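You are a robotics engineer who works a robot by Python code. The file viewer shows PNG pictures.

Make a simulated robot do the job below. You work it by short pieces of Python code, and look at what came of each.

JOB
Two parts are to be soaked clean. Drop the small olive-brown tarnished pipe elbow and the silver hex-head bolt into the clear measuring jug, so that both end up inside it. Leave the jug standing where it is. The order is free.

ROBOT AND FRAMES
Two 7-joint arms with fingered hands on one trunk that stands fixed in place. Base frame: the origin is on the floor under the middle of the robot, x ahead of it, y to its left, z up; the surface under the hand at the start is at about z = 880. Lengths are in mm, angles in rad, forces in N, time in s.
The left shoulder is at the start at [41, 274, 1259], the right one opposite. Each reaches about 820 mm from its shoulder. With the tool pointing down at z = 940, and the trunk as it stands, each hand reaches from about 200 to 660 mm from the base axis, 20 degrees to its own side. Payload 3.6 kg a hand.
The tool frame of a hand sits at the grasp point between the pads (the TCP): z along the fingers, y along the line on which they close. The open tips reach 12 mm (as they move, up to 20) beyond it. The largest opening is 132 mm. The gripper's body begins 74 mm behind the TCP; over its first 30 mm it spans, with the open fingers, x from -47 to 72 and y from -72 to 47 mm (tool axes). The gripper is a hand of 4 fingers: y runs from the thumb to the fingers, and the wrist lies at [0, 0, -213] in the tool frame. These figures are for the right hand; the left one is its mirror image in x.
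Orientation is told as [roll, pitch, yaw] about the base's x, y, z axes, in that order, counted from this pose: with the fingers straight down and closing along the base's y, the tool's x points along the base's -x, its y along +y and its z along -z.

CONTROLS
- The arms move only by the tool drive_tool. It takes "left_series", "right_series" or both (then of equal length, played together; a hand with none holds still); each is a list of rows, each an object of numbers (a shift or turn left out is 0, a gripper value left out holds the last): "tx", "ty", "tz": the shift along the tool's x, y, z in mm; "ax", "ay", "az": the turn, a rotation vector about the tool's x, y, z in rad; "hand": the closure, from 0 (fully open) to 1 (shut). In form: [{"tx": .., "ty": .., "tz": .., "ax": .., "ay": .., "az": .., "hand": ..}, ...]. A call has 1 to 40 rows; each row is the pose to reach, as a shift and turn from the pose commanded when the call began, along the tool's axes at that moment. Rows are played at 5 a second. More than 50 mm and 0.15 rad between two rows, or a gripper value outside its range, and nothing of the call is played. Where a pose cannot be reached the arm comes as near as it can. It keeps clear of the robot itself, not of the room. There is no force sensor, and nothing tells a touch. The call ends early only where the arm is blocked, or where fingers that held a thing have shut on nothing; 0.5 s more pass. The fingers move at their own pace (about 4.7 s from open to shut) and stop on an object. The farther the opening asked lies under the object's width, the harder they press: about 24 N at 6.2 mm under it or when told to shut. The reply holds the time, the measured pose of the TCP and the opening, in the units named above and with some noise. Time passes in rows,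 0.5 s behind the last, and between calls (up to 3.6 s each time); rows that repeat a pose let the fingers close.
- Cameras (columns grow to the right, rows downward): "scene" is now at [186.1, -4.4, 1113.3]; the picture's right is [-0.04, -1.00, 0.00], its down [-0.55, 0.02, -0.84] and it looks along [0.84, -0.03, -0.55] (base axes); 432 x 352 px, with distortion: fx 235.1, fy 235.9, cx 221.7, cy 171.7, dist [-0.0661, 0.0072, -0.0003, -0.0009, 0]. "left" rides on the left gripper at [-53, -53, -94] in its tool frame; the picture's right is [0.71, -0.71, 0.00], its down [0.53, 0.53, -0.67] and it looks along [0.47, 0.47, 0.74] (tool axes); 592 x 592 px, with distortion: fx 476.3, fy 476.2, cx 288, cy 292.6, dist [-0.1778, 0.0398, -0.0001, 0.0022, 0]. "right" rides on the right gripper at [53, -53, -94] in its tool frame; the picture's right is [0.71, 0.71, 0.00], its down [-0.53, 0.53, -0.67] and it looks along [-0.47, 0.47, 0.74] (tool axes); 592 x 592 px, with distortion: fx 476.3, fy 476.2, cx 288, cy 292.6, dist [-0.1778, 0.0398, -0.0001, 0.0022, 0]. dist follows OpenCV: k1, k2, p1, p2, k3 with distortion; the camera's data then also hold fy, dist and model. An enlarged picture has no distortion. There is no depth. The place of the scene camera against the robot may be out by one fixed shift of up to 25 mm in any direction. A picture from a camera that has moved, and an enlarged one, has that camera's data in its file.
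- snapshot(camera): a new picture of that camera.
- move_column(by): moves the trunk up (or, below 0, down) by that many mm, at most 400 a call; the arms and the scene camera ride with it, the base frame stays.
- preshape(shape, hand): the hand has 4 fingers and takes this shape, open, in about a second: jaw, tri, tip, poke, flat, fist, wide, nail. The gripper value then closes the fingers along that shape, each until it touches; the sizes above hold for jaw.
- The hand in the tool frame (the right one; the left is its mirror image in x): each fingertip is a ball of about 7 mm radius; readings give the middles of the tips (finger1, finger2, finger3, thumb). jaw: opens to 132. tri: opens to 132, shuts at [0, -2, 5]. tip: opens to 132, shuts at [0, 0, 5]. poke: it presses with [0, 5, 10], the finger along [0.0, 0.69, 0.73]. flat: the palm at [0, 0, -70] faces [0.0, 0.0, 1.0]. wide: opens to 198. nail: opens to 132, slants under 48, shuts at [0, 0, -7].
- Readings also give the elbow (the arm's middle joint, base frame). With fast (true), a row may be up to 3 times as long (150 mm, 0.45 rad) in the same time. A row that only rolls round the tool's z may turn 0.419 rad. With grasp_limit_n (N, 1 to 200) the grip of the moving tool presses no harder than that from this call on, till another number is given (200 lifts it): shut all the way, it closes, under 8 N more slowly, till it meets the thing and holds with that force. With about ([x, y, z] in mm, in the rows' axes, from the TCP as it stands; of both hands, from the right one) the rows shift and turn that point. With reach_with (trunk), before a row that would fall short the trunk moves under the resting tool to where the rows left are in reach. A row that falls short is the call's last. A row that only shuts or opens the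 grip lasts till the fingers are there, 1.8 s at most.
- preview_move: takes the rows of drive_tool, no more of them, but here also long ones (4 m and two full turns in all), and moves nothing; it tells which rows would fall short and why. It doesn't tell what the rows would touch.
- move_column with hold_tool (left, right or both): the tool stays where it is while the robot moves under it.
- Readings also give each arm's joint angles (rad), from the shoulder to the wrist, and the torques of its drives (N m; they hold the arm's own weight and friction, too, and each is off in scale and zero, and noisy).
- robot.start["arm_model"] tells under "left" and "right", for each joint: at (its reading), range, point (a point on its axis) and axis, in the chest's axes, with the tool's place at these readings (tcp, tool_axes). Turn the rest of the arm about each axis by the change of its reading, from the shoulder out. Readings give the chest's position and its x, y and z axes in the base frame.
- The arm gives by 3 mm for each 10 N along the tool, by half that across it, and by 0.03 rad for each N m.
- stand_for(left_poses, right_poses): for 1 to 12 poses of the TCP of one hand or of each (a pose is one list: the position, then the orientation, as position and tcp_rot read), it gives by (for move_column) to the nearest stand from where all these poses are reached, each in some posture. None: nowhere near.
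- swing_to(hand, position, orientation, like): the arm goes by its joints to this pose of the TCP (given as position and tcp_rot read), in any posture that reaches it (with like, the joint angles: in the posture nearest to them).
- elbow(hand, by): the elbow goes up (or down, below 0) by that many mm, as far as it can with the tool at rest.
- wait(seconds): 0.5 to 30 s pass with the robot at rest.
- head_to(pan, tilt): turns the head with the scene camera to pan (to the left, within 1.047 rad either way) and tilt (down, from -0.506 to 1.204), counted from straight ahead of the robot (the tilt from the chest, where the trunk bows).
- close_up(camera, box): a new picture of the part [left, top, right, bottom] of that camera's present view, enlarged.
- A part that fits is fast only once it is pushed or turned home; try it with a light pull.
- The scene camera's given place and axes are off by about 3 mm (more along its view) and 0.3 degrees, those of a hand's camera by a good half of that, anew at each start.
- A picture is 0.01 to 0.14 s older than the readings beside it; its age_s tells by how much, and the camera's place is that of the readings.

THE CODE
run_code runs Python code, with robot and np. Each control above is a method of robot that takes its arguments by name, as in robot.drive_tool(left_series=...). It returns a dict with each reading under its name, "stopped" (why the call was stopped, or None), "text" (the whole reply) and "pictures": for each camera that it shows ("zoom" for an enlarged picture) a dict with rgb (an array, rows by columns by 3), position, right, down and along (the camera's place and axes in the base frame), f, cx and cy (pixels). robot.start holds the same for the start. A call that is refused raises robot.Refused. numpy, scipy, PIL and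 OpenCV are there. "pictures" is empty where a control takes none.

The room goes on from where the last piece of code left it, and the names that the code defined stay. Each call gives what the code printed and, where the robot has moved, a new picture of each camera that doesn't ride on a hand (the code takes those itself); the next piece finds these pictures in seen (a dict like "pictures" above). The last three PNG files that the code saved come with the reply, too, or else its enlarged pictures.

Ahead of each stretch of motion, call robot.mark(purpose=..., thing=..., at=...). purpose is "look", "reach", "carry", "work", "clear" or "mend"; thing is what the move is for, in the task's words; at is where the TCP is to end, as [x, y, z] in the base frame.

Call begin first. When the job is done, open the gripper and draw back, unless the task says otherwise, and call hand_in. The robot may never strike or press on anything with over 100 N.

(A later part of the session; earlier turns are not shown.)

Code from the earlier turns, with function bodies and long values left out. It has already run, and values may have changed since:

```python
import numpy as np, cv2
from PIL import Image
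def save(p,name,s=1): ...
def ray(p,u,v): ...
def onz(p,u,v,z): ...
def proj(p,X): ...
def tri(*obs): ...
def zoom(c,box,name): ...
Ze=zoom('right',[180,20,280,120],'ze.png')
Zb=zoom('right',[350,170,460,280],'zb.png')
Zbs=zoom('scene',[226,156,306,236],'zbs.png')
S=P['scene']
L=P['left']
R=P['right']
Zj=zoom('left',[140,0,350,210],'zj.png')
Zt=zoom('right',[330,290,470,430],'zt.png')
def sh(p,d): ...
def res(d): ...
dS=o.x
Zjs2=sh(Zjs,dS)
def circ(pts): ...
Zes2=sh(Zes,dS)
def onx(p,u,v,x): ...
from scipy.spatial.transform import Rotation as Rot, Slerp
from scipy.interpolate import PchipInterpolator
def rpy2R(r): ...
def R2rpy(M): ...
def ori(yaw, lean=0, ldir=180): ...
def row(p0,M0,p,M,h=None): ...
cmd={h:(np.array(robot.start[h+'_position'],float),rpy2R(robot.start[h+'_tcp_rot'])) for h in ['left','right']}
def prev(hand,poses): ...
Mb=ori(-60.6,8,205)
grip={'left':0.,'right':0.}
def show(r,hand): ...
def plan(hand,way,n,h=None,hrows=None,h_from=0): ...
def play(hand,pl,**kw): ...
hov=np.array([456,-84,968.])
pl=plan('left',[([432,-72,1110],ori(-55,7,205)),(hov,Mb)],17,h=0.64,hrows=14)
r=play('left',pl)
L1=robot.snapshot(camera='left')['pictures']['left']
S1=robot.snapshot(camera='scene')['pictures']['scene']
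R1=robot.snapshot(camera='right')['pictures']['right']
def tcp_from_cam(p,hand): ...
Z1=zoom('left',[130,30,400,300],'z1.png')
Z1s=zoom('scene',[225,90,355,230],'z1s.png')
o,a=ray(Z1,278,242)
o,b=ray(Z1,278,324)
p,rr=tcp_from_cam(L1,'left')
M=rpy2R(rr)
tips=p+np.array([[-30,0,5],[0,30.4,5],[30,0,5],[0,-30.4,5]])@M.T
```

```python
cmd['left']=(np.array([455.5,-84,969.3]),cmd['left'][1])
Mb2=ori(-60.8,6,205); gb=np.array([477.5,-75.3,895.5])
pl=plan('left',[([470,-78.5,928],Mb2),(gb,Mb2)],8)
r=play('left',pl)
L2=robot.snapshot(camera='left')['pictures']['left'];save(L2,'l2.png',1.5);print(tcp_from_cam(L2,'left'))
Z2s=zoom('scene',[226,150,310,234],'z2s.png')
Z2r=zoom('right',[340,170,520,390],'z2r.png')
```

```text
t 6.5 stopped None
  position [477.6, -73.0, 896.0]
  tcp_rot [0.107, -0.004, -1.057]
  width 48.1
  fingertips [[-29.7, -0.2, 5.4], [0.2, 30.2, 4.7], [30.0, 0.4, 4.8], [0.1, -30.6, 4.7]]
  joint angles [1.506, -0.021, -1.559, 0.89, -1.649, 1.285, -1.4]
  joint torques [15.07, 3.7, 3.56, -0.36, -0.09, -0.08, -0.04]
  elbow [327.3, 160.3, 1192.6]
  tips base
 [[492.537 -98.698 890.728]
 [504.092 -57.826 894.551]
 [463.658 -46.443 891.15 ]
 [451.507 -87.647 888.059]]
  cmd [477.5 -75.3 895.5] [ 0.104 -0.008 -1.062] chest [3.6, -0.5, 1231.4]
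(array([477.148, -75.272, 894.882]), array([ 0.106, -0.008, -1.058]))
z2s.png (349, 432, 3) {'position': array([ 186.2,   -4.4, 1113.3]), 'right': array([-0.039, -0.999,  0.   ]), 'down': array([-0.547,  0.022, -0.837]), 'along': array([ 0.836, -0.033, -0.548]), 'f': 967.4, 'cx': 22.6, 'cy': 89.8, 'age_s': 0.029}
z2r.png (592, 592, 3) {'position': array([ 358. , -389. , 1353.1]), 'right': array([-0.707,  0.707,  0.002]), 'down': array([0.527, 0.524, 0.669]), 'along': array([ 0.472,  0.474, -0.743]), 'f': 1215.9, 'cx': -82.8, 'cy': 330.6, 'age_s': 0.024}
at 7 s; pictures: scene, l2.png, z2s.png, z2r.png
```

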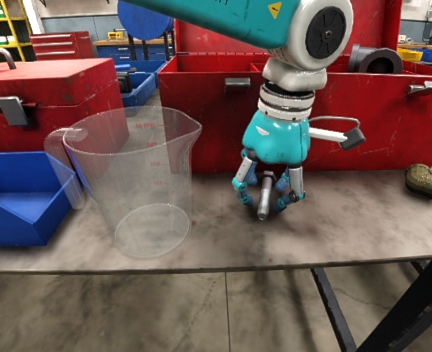

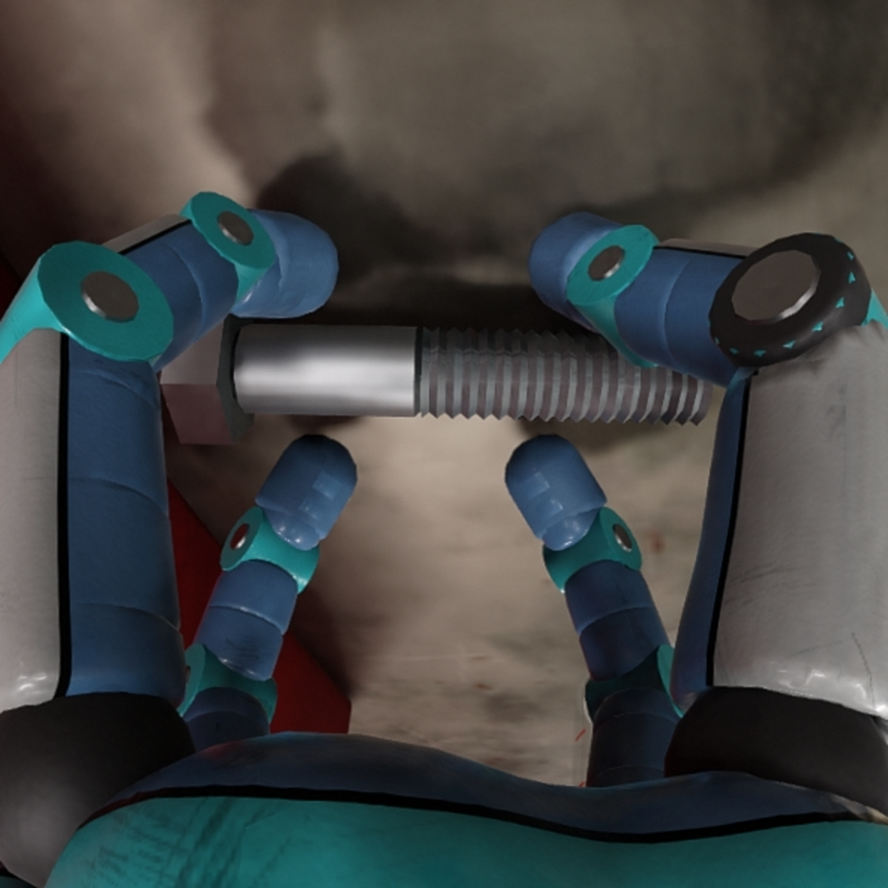

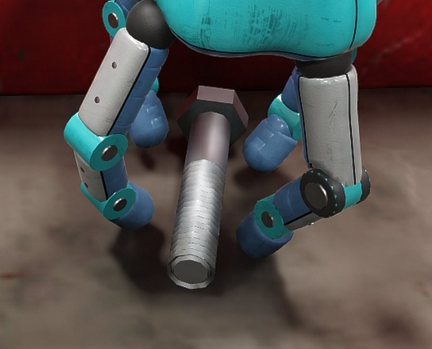

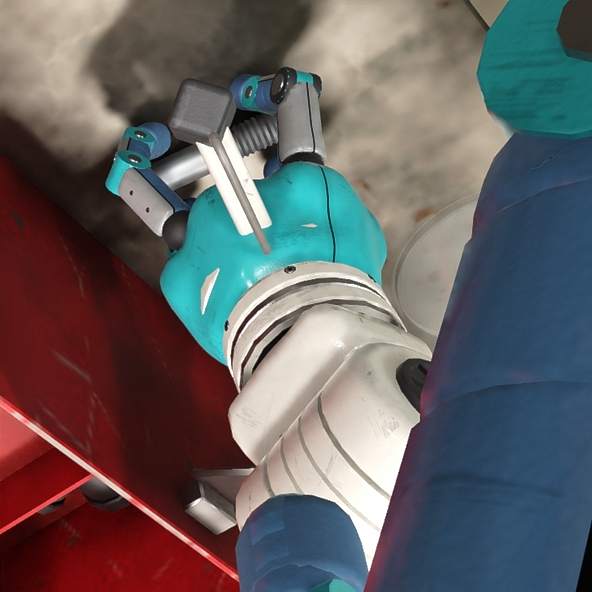

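```python
print(tri((L2,417/1.5,372/1.5),(Z1,278,283)))
r=play('left',[(gb,Mb2,1.0)])
L3=robot.snapshot(camera='left')['pictures']['left'];save(L3,'l3.png',1.5);print(tcp_from_cam(L3,'left'))
Z3s=zoom('scene',[226,150,310,234],'z3s.png')
```

```text
(array([481.168, -75.449, 887.602]), [np.float64(0.7154943921337859), np.float64(0.715494392133828)])
t 8.3 stopped None
  position [477.5, -73.0, 895.7]
  tcp_rot [0.107, -0.004, -1.057]
  width 22.4
  fingertips [[-15.5, -0.1, 3.7], [-0.2, 17.4, 3.5], [17.1, 0.2, 4.5], [0.1, -14.6, 3.8]]
  joint angles [1.506, -0.021, -1.559, 0.892, -1.649, 1.285, -1.398]
  joint torques [15.57, 3.63, 4.03, -0.52, -0.1, -0.11, -0.03]
  elbow [327.3, 160.3, 1192.6]
  tips base
 [[485.383 -86.366 892.073]
 [492.994 -64.493 894.079]
 [469.696 -57.79  891.179]
 [465.173 -79.867 890.362]]
  cmd [477.5 -75.3 895.5] [ 0.104 -0.008 -1.062] chest [3.6, -0.5, 1231.4]
(array([477.083, -75.272, 894.581]), array([ 0.106, -0.008, -1.058]))
z3s.png (349, 432, 3) {'position': array([ 186.2,   -4.4, 1113.2]), 'right': array([-0.039, -0.999,  0.   ]), 'down': array([-0.547,  0.022, -0.837]), 'along': array([ 0.836, -0.033, -0.548]), 'f': 967.4, 'cx': 22.6, 'cy': 89.8, 'age_s': 0.025}
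at 8 s; pictures: scene, l3.png, z3s.png
```

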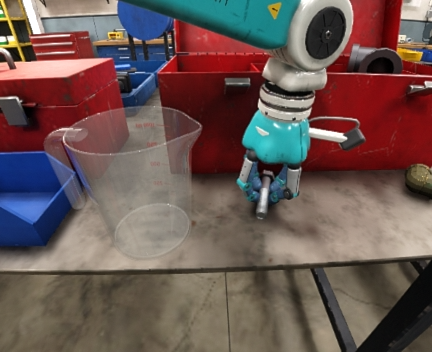

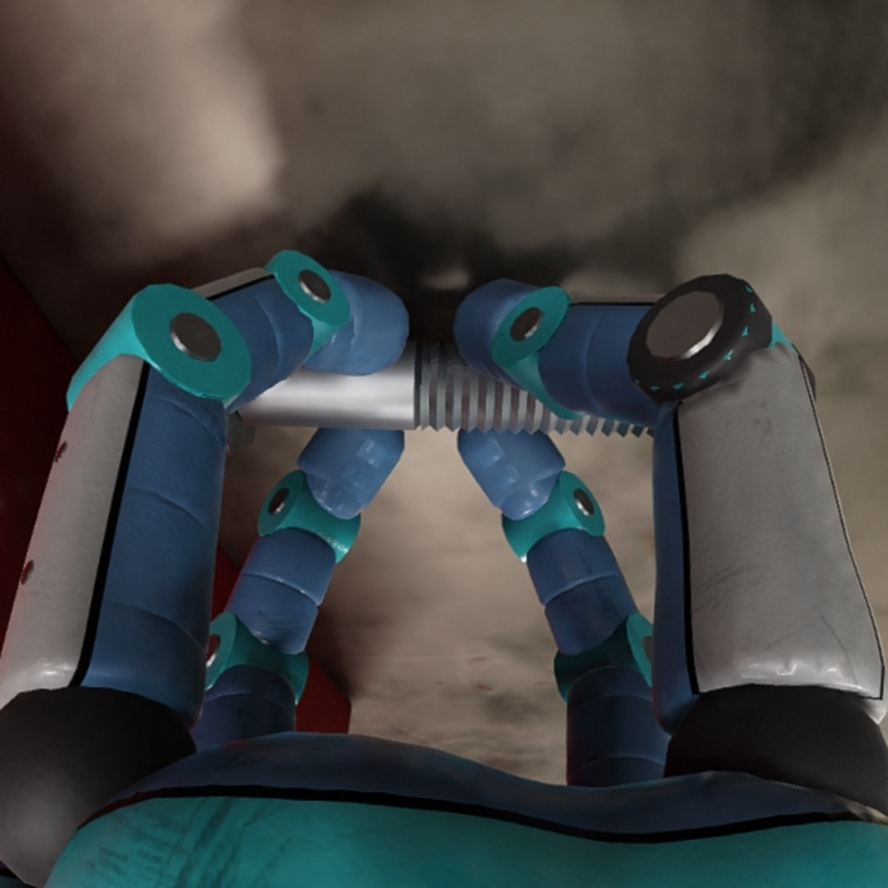

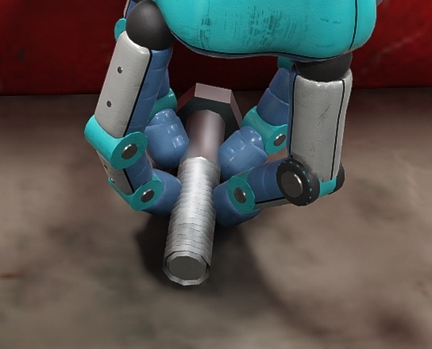

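```python
def intool(pic,hand,u,v,axis,val):
    p,rr=tcp_from_cam(pic,hand);M=rpy2R(rr);o,d=ray(pic,u,v);o=M.T@(o-p);d=M.T@d
    return o+d*(val-o[axis])/d[axis]
for pic,pts in [(L2,[(108,293),(45,255),(168,340),(232,228)]),(L3,[(193,338),(135,300),(245,382),(313,287)])]:
    print([intool(pic,'left',u/1.5,v/1.5,1,-8.5) for u,v in pts])
for pic,pts in [(L2,[(775,280),(850,255),(715,330)]),(L3,[(690,322),(765,295),(635,375)])]:
    print([intool(pic,'left',u/1.5,v/1.5,0,-10) for u,v in pts])
print(circ([onz(Zj,u,v,1023) for u,v in [(55,200),(72,305),(140,410),(240,467),(320,477),(420,448),(495,368),(75,110),(130,35)]]))
print(circ([onz(L1,u/1.5,v/1.5,882) for u,v in [(600,457),(650,451),(705,460),(524,530)]]))
```

```text
[array([-51.892,  -8.5  , -36.913]), array([-58.525,  -8.5  , -37.665]), array([-44.752,  -8.5  , -37.59 ]), array([-43.997,  -8.5  , -11.827])]
[array([-42.584,  -8.5  , -35.035]), array([-49.396,  -8.5  , -35.39 ]), array([-35.777,  -8.5  , -36.118]), array([-30.89 ,  -8.5  , -10.864])]
[array([-10.   , -53.765, -38.73 ]), array([-10.   , -60.009, -41.799]), array([-10.   , -46.883, -39.767])]
[array([-10.   , -45.159, -36.575]), array([-10.   , -52.299, -39.693]), array([-10.   , -38.101, -38.531])]
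(array([422.043,  84.146]), np.float64(60.16220028860063), array([-0.059, -0.131,  0.255, -0.2  , -0.163,  0.383, -0.187,  0.134, -0.035]))
(array([425.261,  77.412]), np.float64(45.57191239681859), array([ 0.053, -0.077,  0.031, -0.007]))
at 8 s; pictures: none, as the robot has not moved
```

```python
Mj=ori(-60.8); J=np.array([422.5,83.5,1000.])
pl=plan('left',[([471,-78,935],Mb2),([448,-72,1020],ori(-60.8,5,205)),([433,-22,1060],ori(-60.8,3,205)),([424,55,1062],Mj),([422.5,83.5,1042],Mj),(J,Mj)],22)
for q in pl: print(q[0])
robot.mark(purpose='carry',thing='silver hex-head bolt',at=J.tolist())
r=play('left',pl)
L4=robot.snapshot(camera='left')['pictures']['left'];save(L4,'l4.png',1.5);print(tcp_from_cam(L4,'left'))
Z4s=zoom('scene',[20,60,240,270],'z4s.png')
```

```text
[477.03  -75.679 898.983]
[475.81  -76.531 907.43 ]
[473.644 -77.563 920.795]
[470.181 -77.986 939.008]
[465.849 -77.579 957.944]
[460.845 -76.63  977.171]
[455.587 -75.167 995.633]
[ 450.493  -73.22  1012.274]
[ 445.842  -69.601 1026.715]
[ 441.154  -57.771 1041.513]
[ 436.768  -40.697 1053.848]
[ 433.204  -23.119 1059.91 ]
[ 430.415   -5.92  1060.784]
[ 427.925   13.175 1061.414]
[ 425.845   32.635 1061.819]
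[ 424.287   50.915 1061.993]
[ 423.167   69.619 1057.301]
[ 422.509   83.29  1043.623]
[ 422.5     83.5   1028.209]
[ 422.5     83.5   1014.163]
[ 422.5     83.5   1004.278]
[ 422.5   83.5 1000. ]
t 13.2 stopped None
  position [420.8, 84.9, 1000.3]
  tcp_rot [0.001, 0.001, -1.06]
  width 21.9
  fingertips [[-15.5, -0.1, 3.7], [-0.3, 16.6, 3.0], [16.1, -0.4, 3.6], [0.1, -14.6, 3.8]]
  joint angles [1.515, 0.661, -1.419, 1.772, -1.557, 1.414, -1.225]
  joint torques [15.23, 4.31, 5.62, -0.25, -0.05, -0.1, -0.03]
  elbow [344.3, 360.8, 1259.4]
  tips base
 [[428.292  71.335 996.584]
 [435.429  92.758 997.316]
 [412.582  98.754 996.716]
 [408.016  77.855 996.486]]
  cmd [ 422.5   83.5 1000. ] [ 0.     0.    -1.061] chest [3.7, -0.4, 1231.4]
(array([ 421.579,   83.624, 1000.158]), array([ 0.   ,  0.001, -1.06 ]))
z4s.png (349, 432, 3) {'position': array([ 186.3,   -4.3, 1113.2]), 'right': array([-0.039, -0.999,  0.   ]), 'down': array([-0.547,  0.021, -0.837]), 'along': array([ 0.836, -0.033, -0.548]), 'f': 368.8, 'cx': 369.6, 'cy': 185.9, 'age_s': 0.032}
at 13 s; pictures: scene, l4.png, z4s.png
```

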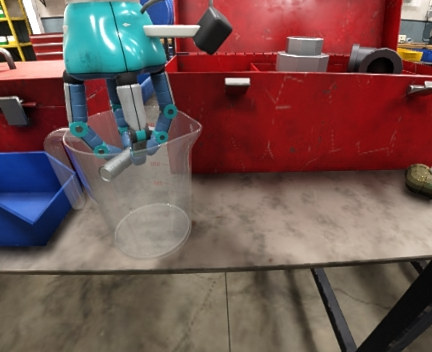

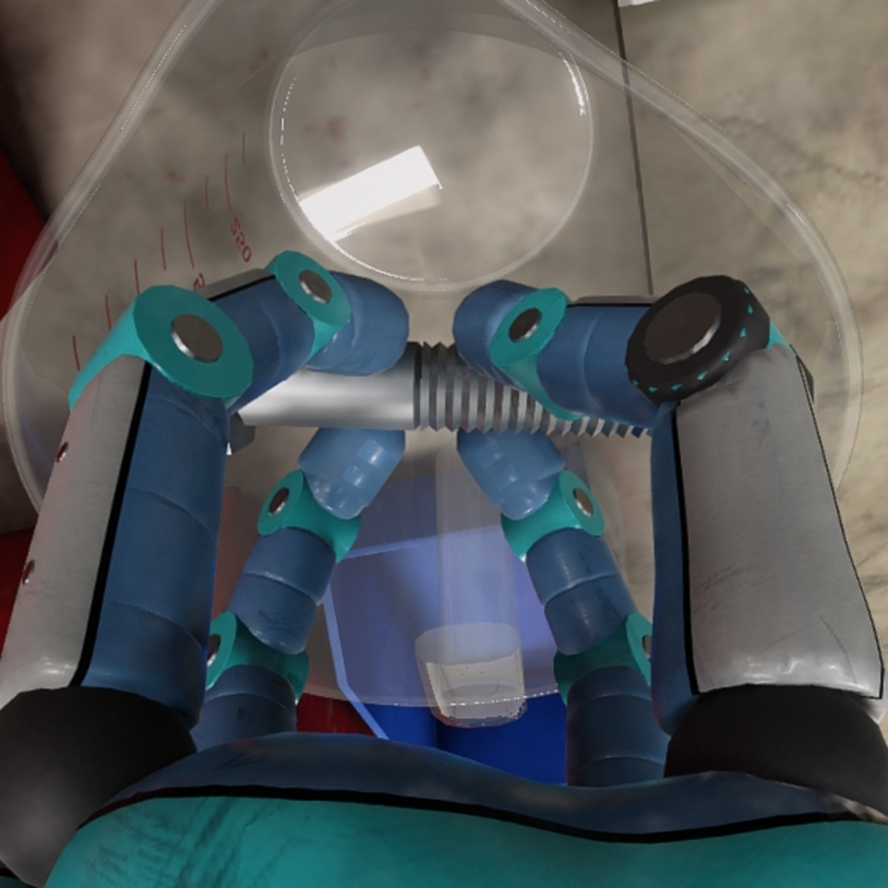

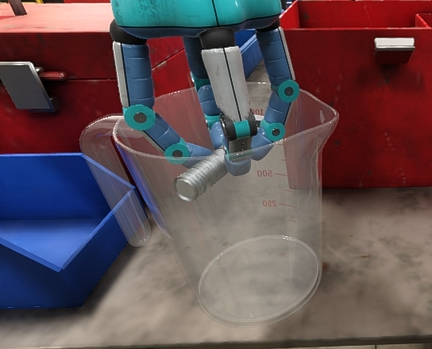

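```python
print(circ([onz(L4,u/1.5,v/1.5,883) for u,v in [(268,135),(595,130),(440,293),(310,240),(555,240),(300,35),(565,40)]]))
park=np.array([400,300,1160.])
robot.mark(purpose='clear',thing='silver hex-head bolt',at=park.tolist())
grip['left']=0.68
pl=[(J,Mj,0.68)]*2+plan('left',[([422.5,83.5,1045],Mj),([418,125,1100],ori(-55)),(park,ori(-30))],12)
r=play('left',pl)
Z5s=zoom('scene',[30,90,230,270],'z5s.png')
Me=ori(47.5,15,190); ge=np.array([489,-336,905.])
prev('right',[(ge-170*Me[:,2],Me),(ge,Me),(ge-170*Me[:,2],Me),([422,84,1075],ori(47.5)),([422,84,1000],ori(47.5))])
```

```text
(array([421.508,  82.513]), np.float64(49.21511150513453), array([-0.351, -0.425,  0.244, -0.324,  0.338,  0.576, -0.068]))
t 17.3 stopped None
  position [399.1, 300.8, 1159.6]
  tcp_rot [0.0, -0.003, -0.523]
  width 43.0
  fingertips [[-28.5, -0.1, 5.1], [-0.2, 27.0, 4.8], [27.4, -0.2, 4.9], [0.1, -28.5, 5.3]]
  joint angles [1.606, 1.381, -1.234, 1.988, -1.234, 1.644, -1.121]
  joint torques [11.25, 3.4, 4.87, -1.16, -0.02, -0.07, -0.02]
  elbow [213.5, 523.3, 1342.8]
  tips base
 [[ 423.753  286.471 1154.586]
 [ 412.772  324.084 1154.801]
 [ 375.276  314.305 1154.618]
 [ 384.792  276.152 1154.3  ]]
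  cmd [ 400.  300. 1160.] [ 0.     0.    -0.524] chest [3.5, -0.3, 1231.4]
z5s.png (349, 432, 3) {'position': array([ 186.1,   -4.3, 1113.3]), 'right': array([-0.039, -0.999,  0.   ]), 'down': array([-0.547,  0.021, -0.837]), 'along': array([ 0.836, -0.033, -0.548]), 'f': 433.9, 'cx': 395.0, 'cy': 158.0, 'age_s': 0.023}
every row is in reach
right fingertips at the last pose, as now bent (base frame): [[372.0, 31.0, 997.0], [368.0, 132.0, 997.0], [470.0, 137.0, 997.0], [475.0, 34.0, 997.0]]
at 17 s; pictures: scene, z5s.png
```

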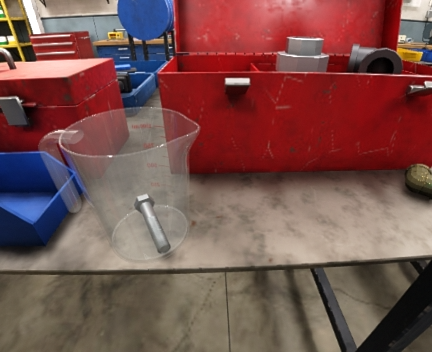

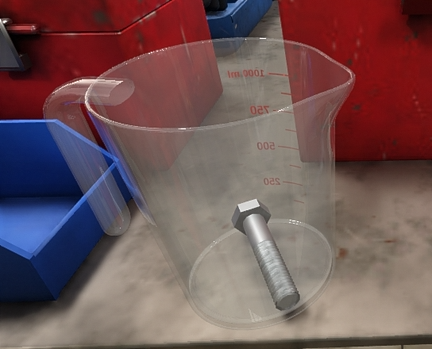

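```python
cmd['right']=(np.array([411.4,-335.4,1259.6]),rpy2R([0,0,0]))
Me=ori(47.5,14,182); hov=np.array([452,-335,978.])
pl=plan('right',[([428,-335,1090],ori(38,11,182)),(hov,Me)],13,h=0.455,hrows=10)
robot.mark(purpose='reach',thing='olive-brown pipe elbow',at=[488,-334,903])
r=play('right',pl)
R2=robot.snapshot(camera='right')['pictures']['right'];save(R2,'r2.png',1.5);print(tcp_from_cam(R2,'right'))
c=proj(R2,[488.5,-334,899])[0];print(c)
b=[int(max(0,c[0]-130)),int(max(0,c[1]-130))];Z6=zoom('right',[b[0],b[1],b[0]+260,b[1]+260],'z6.png')
Z6s=zoom('scene',[292,40,432,210],'z6s.png')
```

```text
t 20.9 stopped None
  position [451.9, -335.0, 981.3]
  tcp_rot [-0.178, -0.173, 0.843]
  width 71.7
  fingertips [[42.4, -0.1, 5.0], [-0.1, 42.2, 4.8], [-42.7, 0.3, 5.8], [0.2, -43.2, 4.7]]
  joint angles [1.131, 1.351, -1.257, 2.03, -1.826, 1.203, 1.728]
  joint torques [12.27, 6.12, 4.25, 0.9, -0.04, 0.06, 0.04]
  elbow [204.8, -544.2, 1253.1]
  tips base
 [[ 425.411 -366.209  969.171]
 [ 422.986 -306.295  969.303]
 [ 481.087 -303.341  982.975]
 [ 483.789 -364.373  984.244]]
  cmd [ 452. -335.  978.] [-0.176 -0.17   0.844] chest [3.4, -0.4, 1231.8]
(array([ 451.138, -335.04 ,  980.619]), array([-0.176, -0.171,  0.843]))
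[246.957 127.032]
z6.png (592, 592, 3) {'position': array([ 431.5, -411.3, 1071.9]), 'right': array([-0.969, -0.041, -0.243]), 'down': array([-0.193,  0.737,  0.648]), 'along': array([ 0.152,  0.675, -0.722]), 'f': 967.7, 'cx': 394.1, 'cy': 658.3, 'age_s': 0.027}
z6s.png (349, 432, 3) {'position': array([ 186. ,   -4.3, 1113.6]), 'right': array([-0.039, -0.999,  0.   ]), 'down': array([-0.547,  0.021, -0.837]), 'along': array([ 0.836, -0.033, -0.548]), 'f': 450.3, 'cx': -44.3, 'cy': 271.6, 'age_s': 0.033}
at 21 s; pictures: scene, r2.png, z6.png, z6s.png
```

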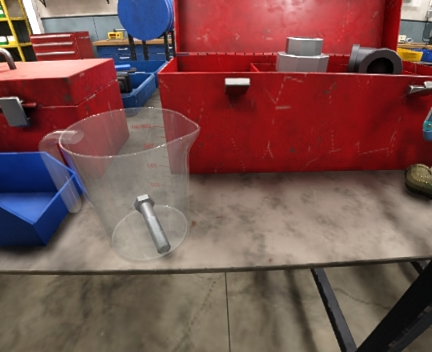

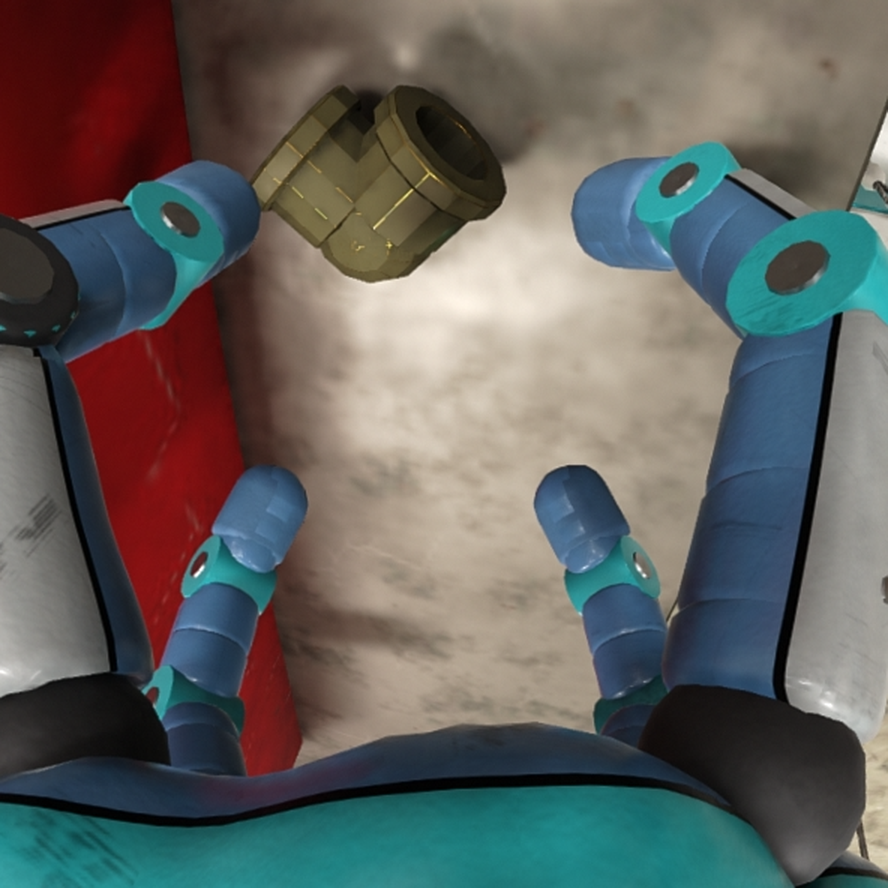

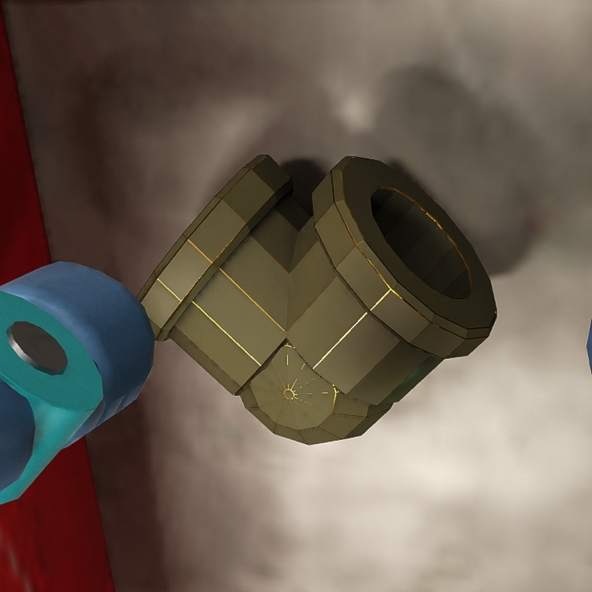

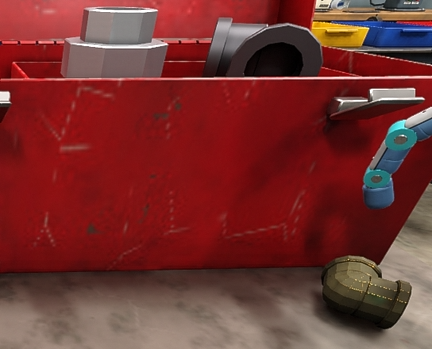

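```python
print('pole',tri((Z6,290,394),(Ze,334,366)),tri((Z6,290,394),(Ze,334,366),(Zes2,343,258)))
print('holeA',tri((Z6,421,243),(Ze,313,143)),onz(Z6,421,243,899.5))
print('lineA',tri((Z6,390,290),(Ze,303,181)),tri((Z6,314,368),(Ze,327,321)))
print('lineB',tri((Z6,159,280),(Ze,165,386)),tri((Z6,262,366),(Ze,294,370)))
print('edge',onz(R2,870/1.5,140/1.5,880),'box',onz(R2,180/1.5,60/1.5,880),onz(R2,302/1.5,738/1.5,880))
a=sh(Z5s,dS)
print('jug rim now',circ([onz(a,u,v,1024) for u,v in [(85,100),(100,119),(165,130),(240,121),(105,72),(160,48),(240,38),(290,42)]])[:2])
print('jug rim was',circ([onz(Zjs2,u,v,1024) for u,v in [(93,97),(110,116),(170,126),(240,119),(110,72),(160,48),(240,36),(290,39)]])[:2])
print('spout',onz(a,354,77,1024),onz(Zjs2,358,74,1024))
print('bottom',circ([onz(a,u,v,883) for u,v in [(188,290),(245,328),(334,258),(300,219),(310,300)]])[:2],circ([onz(Zjs2,u,v,883) for u,v in [(192,287),(249,324),(337,255),(300,216),(313,297)]])[:2])
```

```text
pole (array([ 485.491, -327.857,  919.586]), [np.float64(0.004283721594465772), np.float64(0.004283721594252864)]) (array([ 487.721, -325.588,  913.57 ]), [np.float64(0.932803971226929), np.float64(1.459046726475932), np.float64(0.8202809543221566)])
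holeA (array([ 466.433, -350.938,  901.851]), [np.float64(0.25372153751694776), np.float64(0.25372153751669924)]) [ 467.177 -350.052  899.5  ]
lineA (array([ 466.87 , -350.249,  922.195]), [np.float64(0.21217442774452652), np.float64(0.21217442774458192)]) (array([ 481.011, -333.32 ,  919.087]), [np.float64(0.022842152696449226), np.float64(0.022842152696649482)])
lineB (array([ 507.459, -346.405,  921.983]), [np.float64(0.15014145510689048), np.float64(0.15014145510696542)]) (array([ 490.857, -332.185,  919.101]), [np.float64(0.10117900323210403), np.float64(0.10117900323199747)])
edge [ 364.324 -361.991  880.   ] box [ 553.201 -360.109  880.   ] [554.405  78.188 880.   ]
jug rim now (array([418.482,  86.395]), np.float64(57.63337751022523))
jug rim was (array([421.856,  83.649]), np.float64(57.978949982493155))
spout [ 411.166   15.328 1024.   ] [ 414.994   13.371 1024.   ]
bottom (array([421.406,  85.951]), np.float64(49.23688437286673)) (array([424.09 ,  84.128]), np.float64(49.33805202657073))
at 21 s; pictures: none, as the robot has not moved
```

```python
cmd['right']=(np.array([451.6,-335,979.]),Me)
ge=np.array([485.5,-334,903.5])
pl=plan('right',[([476.5,-334.3,938],Me),(ge,Me)],8)
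r=play('right',pl)
R3=robot.snapshot(camera='right')['pictures']['right'];save(R3,'r3.png',1.5);pp,_=tcp_from_cam(R3,'right');print(pp)
if not r['stopped'] and np.linalg.norm(pp-ge)<4:
    r=play('right',[(ge,Me,1.0)])
    R4=robot.snapshot(camera='right')['pictures']['right'];save(R4,'r4.png',1.5);print(tcp_from_cam(R4,'right'))
    Z7s=zoom('scene',[352,130,432,210],'z7s.png')
```

```text
t 22.9 stopped None
  position [483.6, -334.4, 904.5]
  tcp_rot [-0.176, -0.173, 0.843]
  width 71.8
  fingertips [[42.4, -0.1, 5.0], [-0.1, 42.2, 4.8], [-42.7, 0.3, 5.8], [0.2, -43.2, 4.7]]
  joint angles [1.035, 1.182, -1.306, 1.806, -1.943, 1.098, 1.677]
  joint torques [12.93, 6.23, 4.16, 1.6, -0.2, -0.07, 0.11]
  elbow [230.1, -526.0, 1205.2]
  tips base
 [[ 457.104 -365.602  892.369]
 [ 454.659 -305.69   892.583]
 [ 512.779 -302.733  906.173]
 [ 515.504 -363.766  907.358]]
  cmd [ 485.5 -334.   903.5] [-0.176 -0.17   0.844] chest [3.5, -0.4, 1231.7]
[ 483.954 -334.562  903.431]
t 24.8 stopped None
  position [483.4, -334.5, 904.8]
  tcp_rot [-0.174, -0.171, 0.843]
  width 44.7
  fingertips [[29.2, -0.5, 5.8], [0.0, 29.2, 4.7], [-27.7, 0.1, 3.4], [0.2, -28.0, 3.7]]
  joint angles [1.035, 1.183, -1.306, 1.808, -1.943, 1.1, 1.676]
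  joint torques [13.46, 5.7, 4.32, 1.36, -0.09, -0.1, 0.07]
  elbow [230.1, -526.0, 1205.2]
  tips base
 [[ 466.013 -356.265  894.287]
 [ 463.631 -314.68   895.257]
 [ 502.305 -314.018  906.197]
 [ 504.201 -353.571  905.952]]
  cmd [ 485.5 -334.   903.5] [-0.176 -0.17   0.844] chest [3.4, -0.4, 1231.7]
(array([ 483.875, -334.725,  903.76 ]), array([-0.174, -0.171,  0.844]))
z7s.png (349, 432, 3) {'position': array([ 186. ,   -4.3, 1113.6]), 'right': array([-0.039, -0.999,  0.   ]), 'down': array([-0.547,  0.021, -0.837]), 'along': array([ 0.836, -0.033, -0.548]), 'f': 971.5, 'cx': -520.9, 'cy': 181.6, 'age_s': 0.024}
at 25 s; pictures: scene, r3.png, r4.png, z7s.png
```

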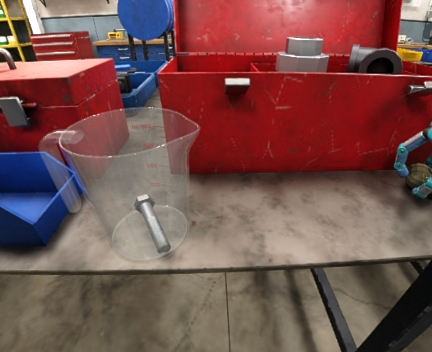

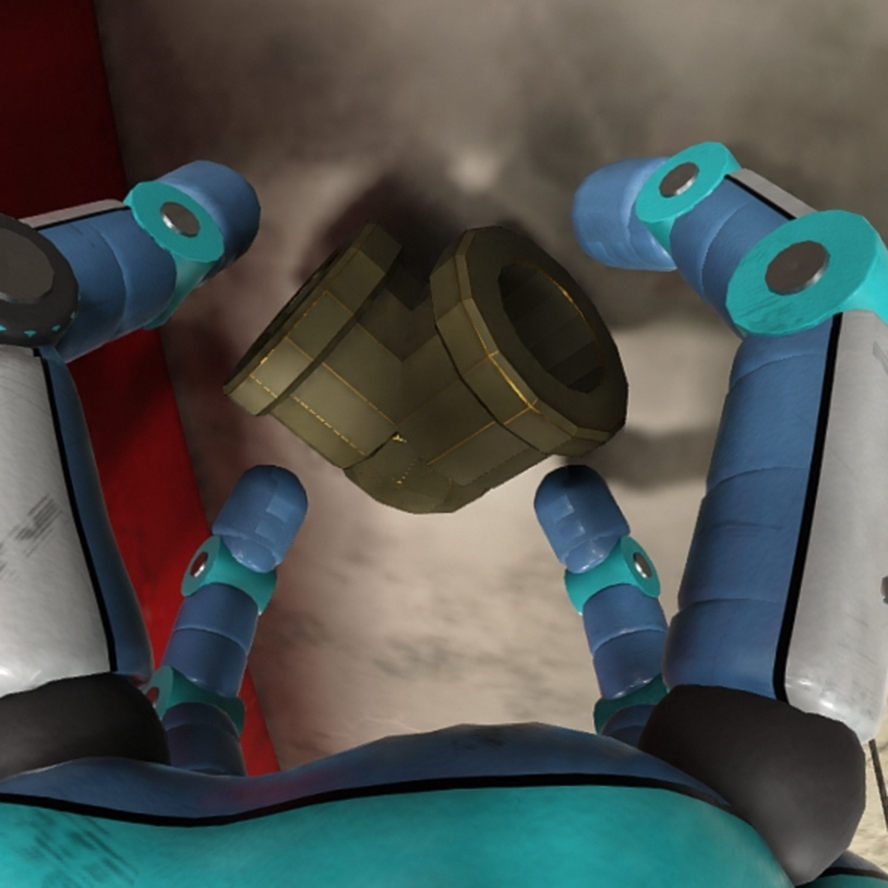

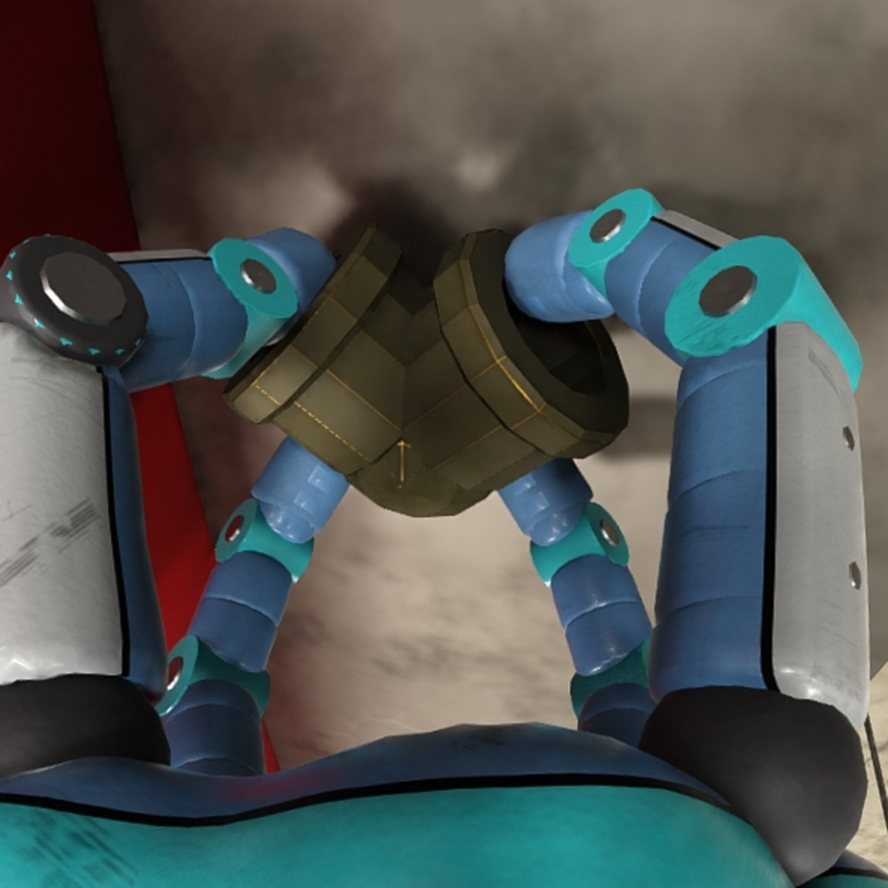

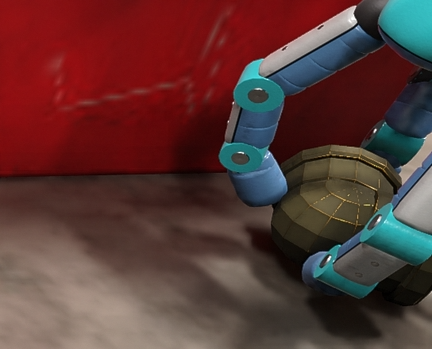

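```python
Mk=ori(55); J2=np.array([419.7,86.3,1012.])
pl=plan('right',[([473,-334,945],Me),([440,-295,1020],ori(48,10,182)),([424,-150,1068],ori(51,4,182)),([420,45,1076],Mk),([419.7,86.3,1052],Mk),(J2,Mk)],26)
for q in pl: print(q[0])
p0,M0=cmd['right'];t=robot.preview_move(right_series=[row(p0,M0,*q) for q in pl])['text'];print(t)
if t.startswith('every row'):
    robot.mark(purpose='carry',thing='olive-brown pipe elbow',at=J2.tolist())
    r=play('right',pl)
    R5=robot.snapshot(camera='right')['pictures']['right'];save(R5,'r5.png',1.5);print(tcp_from_cam(R5,'right'))
    Z8s=zoom('scene',[20,60,240,270],'z8s.png')
```

```text
[ 484.237 -334.     908.231]
[ 481.074 -334.     919.582]
[ 475.728 -334.     937.004]
[ 467.116 -332.052  960.072]
[ 456.535 -322.946  983.672]
[ 446.534 -309.347 1004.864]
[ 439.868 -294.553 1020.366]
[ 435.879 -277.333 1031.789]
[ 432.417 -255.664 1042.225]
[ 429.494 -230.936 1051.361]
[ 427.122 -204.537 1058.881]
[ 425.315 -177.857 1064.47 ]
[ 424.085 -152.285 1067.813]
[ 423.246 -127.613 1069.627]
[ 422.515 -102.287 1071.242]
[ 421.885  -76.577 1072.652]
[ 421.346  -50.767 1073.839]
[ 420.893  -25.142 1074.785]
[ 420.518    0.014 1075.472]
[ 420.214   24.416 1075.882]
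[ 419.973   47.929 1075.842]
[ 419.769   75.441 1065.434]
[ 419.7     86.3   1048.026]
[ 419.7     86.3   1030.838]
[ 419.7     86.3   1017.741]
[ 419.7   86.3 1012. ]
every row is in reach
right fingertips at the last pose, as now bent (base frame): [[402.0, 62.0, 1008.0], [395.0, 103.0, 1008.0], [435.0, 109.0, 1009.0], [441.0, 71.0, 1009.0]]
t 30.5 stopped None
  position [417.8, 85.8, 1013.6]
  tcp_rot [0.003, -0.004, 0.959]
  width 44.9
  fingertips [[29.2, -0.5, 5.8], [0.0, 29.2, 4.7], [-27.7, 0.1, 3.4], [0.1, -26.8, 4.7]]
  joint angles [1.611, 0.136, -1.321, 1.25, -1.573, 1.511, 2.028]
  joint torques [16.46, 4.46, 4.43, 0.94, 0.05, 0.12, 0.08]
  elbow [345.8, -194.5, 1245.1]
  tips base
 [[ 401.438   61.638 1007.682]
 [ 393.896  102.594 1008.988]
 [ 433.627  108.55  1010.311]
 [ 439.681   70.35  1008.819]]
  cmd [ 419.7   86.3 1012. ] [0.   0.   0.96] chest [3.6, -0.3, 1231.3]
(array([ 419.374,   85.047, 1013.006]), array([ 0.002, -0.001,  0.962]))
z8s.png (349, 432, 3) {'position': array([ 186.2,   -4.2, 1113.2]), 'right': array([-0.039, -0.999,  0.   ]), 'down': array([-0.547,  0.021, -0.837]), 'along': array([ 0.836, -0.033, -0.548]), 'f': 368.8, 'cx': 369.6, 'cy': 185.9, 'age_s': 0.029}
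at 30 s; pictures: scene, r5.png, z8s.png
```

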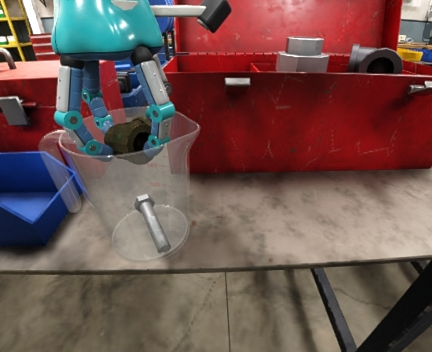

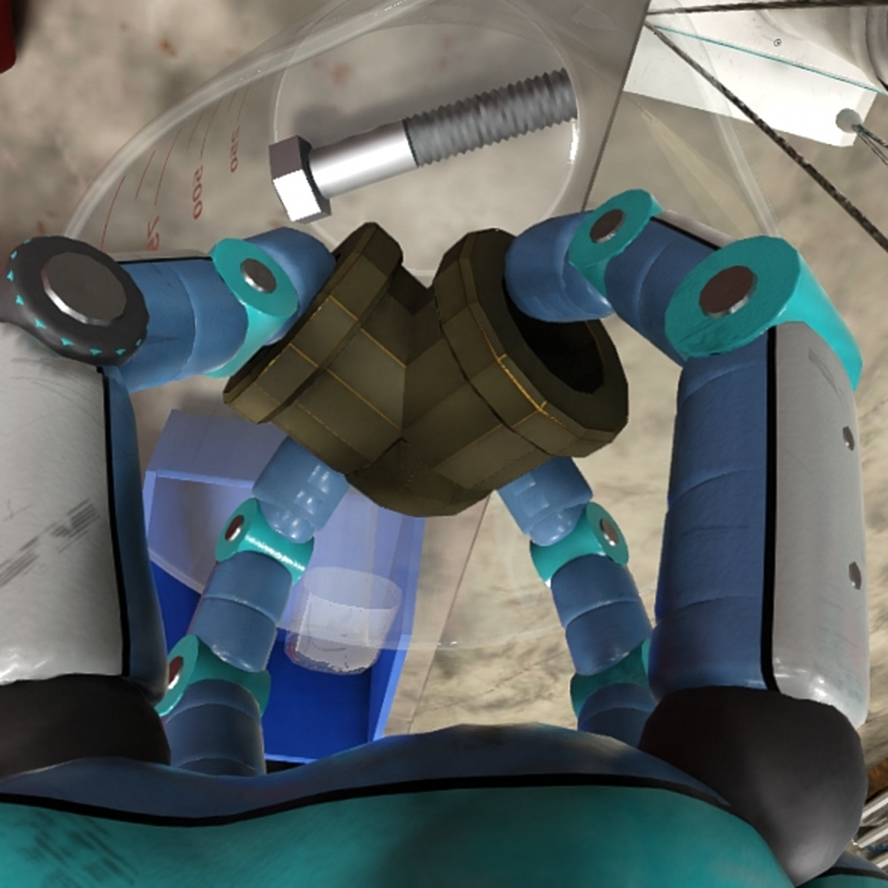

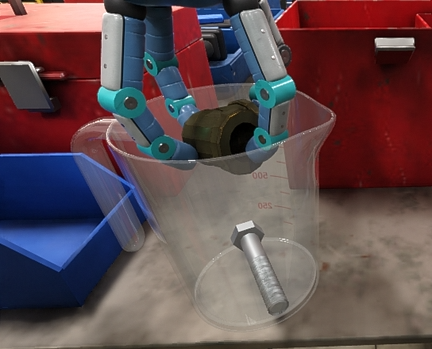

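```python
parkR=np.array([395,-170,1170.])
robot.mark(purpose='clear',thing='olive-brown pipe elbow',at=parkR.tolist())
r=play('right',[(J2,Mk,0.54)])
R6=robot.snapshot(camera='right')['pictures']['right'];save(R6,'r6.png',1.5)
Z9s=zoom('scene',[20,60,240,270],'z9s.png')
```

```text
t 31.9 stopped None
  position [417.9, 86.0, 1013.3]
  tcp_rot [0.003, -0.004, 0.959]
  width 60.0
  fingertips [[35.7, 0.3, 5.1], [0.5, 36.9, 5.4], [-37.0, -0.4, 5.2], [0.3, -36.6, 5.2]]
  joint angles [1.611, 0.134, -1.321, 1.248, -1.573, 1.511, 2.028]
  joint torques [15.76, 3.55, 3.92, 0.66, 0.09, 0.27, 0.05]
  elbow [345.8, -194.5, 1245.1]
  tips base
 [[ 397.15    56.973 1008.058]
 [ 387.405  106.81  1008.009]
 [ 439.477  116.085 1008.247]
 [ 447.688   64.76  1007.989]]
  cmd [ 419.7   86.3 1012. ] [0.   0.   0.96] chest [3.6, -0.3, 1231.3]
z9s.png (349, 432, 3) {'position': array([ 186.2,   -4.2, 1113.2]), 'right': array([-0.039, -0.999,  0.   ]), 'down': array([-0.547,  0.021, -0.837]), 'along': array([ 0.836, -0.033, -0.548]), 'f': 368.8, 'cx': 369.6, 'cy': 185.9, 'age_s': 0.043}
at 32 s; pictures: scene, r6.png, z9s.png
```

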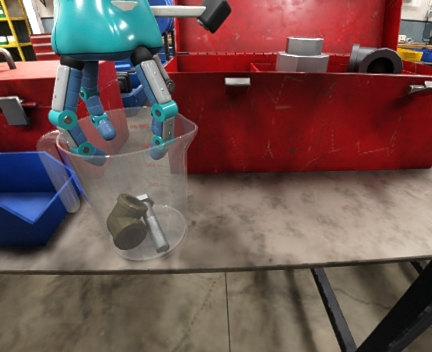

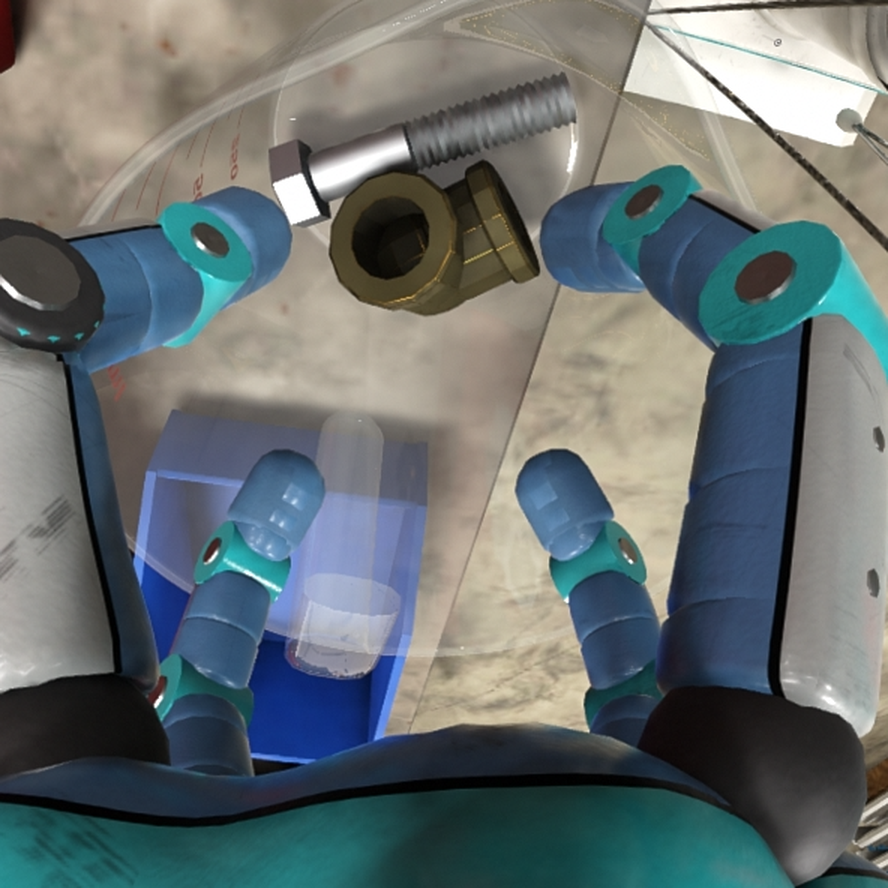

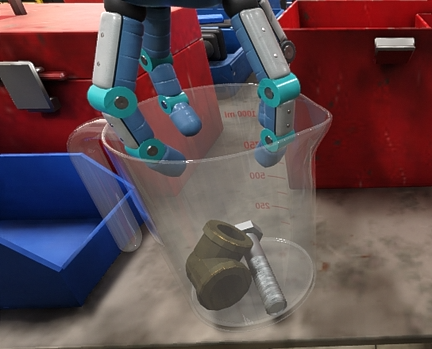

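```python
pl=plan('right',[([419.7,86.3,1055],Mk),([414,40,1110],ori(52)),(parkR,ori(30))],14,h=0.0,hrows=10,h_from=4)
p0,M0=cmd['right']
r=robot.drive_tool(right_series=[row(p0,M0,*q) for q in pl],left_series=[{'hand':max(0.,0.68-0.06*(i+1))} for i in range(len(pl))])
cmd['right']=(parkR,ori(30));show(r,'right');print(r['left_position'],r['left_width'])
Zf=zoom('scene',[30,90,230,270],'zf.png')
Sf=robot.snapshot(camera='scene')['pictures']['scene']
Image.fromarray(np.hstack([S['rgb'],Sf['rgb']]).astype(np.uint8)).resize((1728,704),Image.LANCZOS).save('cmp.png')
```

```text
t 35.2 stopped None
  position [394.6, -171.8, 1172.8]
  tcp_rot [-0.001, 0.0, 0.526]
  width 131.3
  fingertips [[73.2, 0.0, 6.4], [0.0, 72.9, 6.4], [-72.9, 0.2, 5.2], [0.3, -71.9, 5.2]]
  joint angles [1.616, 0.986, -1.075, 1.929, -1.265, 1.751, 2.377]
  joint torques [14.61, 2.75, 3.75, -0.88, 0.03, 0.19, 0.07]
  elbow [298.5, -439.4, 1327.8]
  tips base
 [[ 331.298 -208.558 1166.4  ]
 [ 358.002 -108.76  1166.327]
 [ 457.548 -135.03  1167.6  ]
 [ 430.443 -234.136 1167.672]]
  cmd [ 395. -170. 1170.] [0.    0.    0.524] chest [3.5, -0.2, 1231.3]
[398.7, 300.9, 1159.9] 130.8
zf.png (349, 432, 3) {'position': array([ 186.1,   -4.1, 1113.2]), 'right': array([-0.039, -0.999,  0.   ]), 'down': array([-0.547,  0.021, -0.837]), 'along': array([ 0.836, -0.033, -0.548]), 'f': 433.9, 'cx': 395.0, 'cy': 158.0, 'age_s': 0.053}
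at 35 s; pictures: scene, zf.png, cmp.png
```

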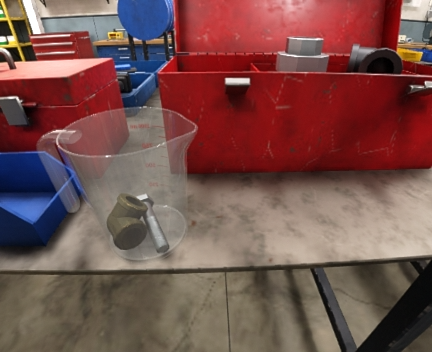

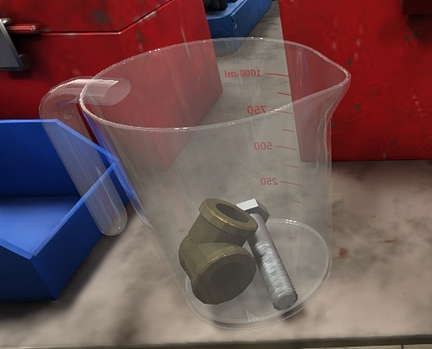

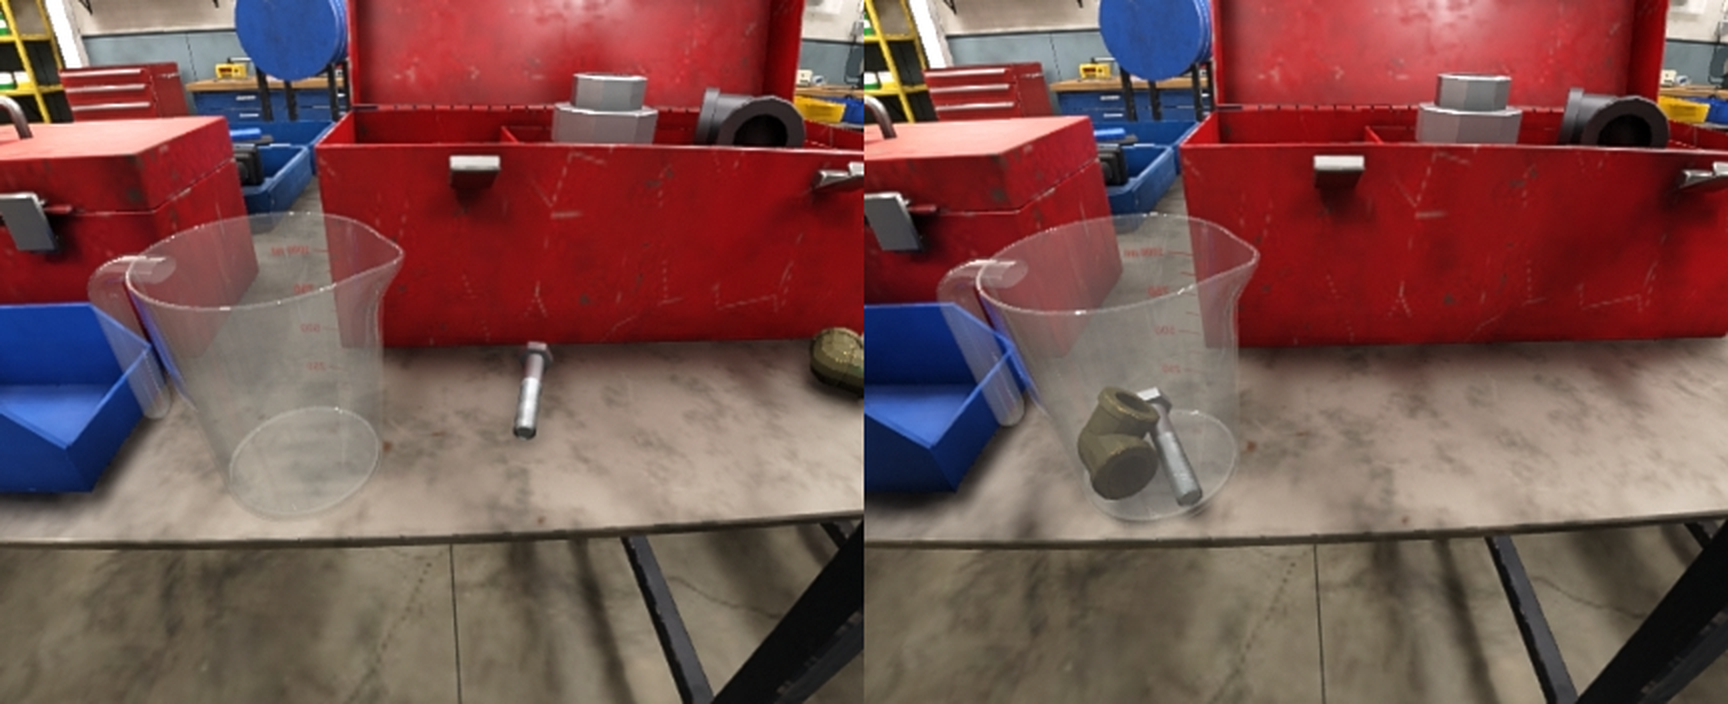

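```python
a=sh(Zf,dS)
print('spout',onz(a,350,77,1024)-onz(Zjs2,358,74,1024))
print('rim',circ([onz(a,u,v,1024) for u,v in [(79,100),(95,119),(160,130),(236,121),(100,72),(156,48),(236,38),(286,42)]])[0]-np.array([421.86,83.65]))
```

```text
spout [-3.992  4.145  0.   ]
rim [-3.617  5.185]
at 35 s; pictures: none, as the robot has not moved
```

Request:
hand_in()

```text
Handed in.
```

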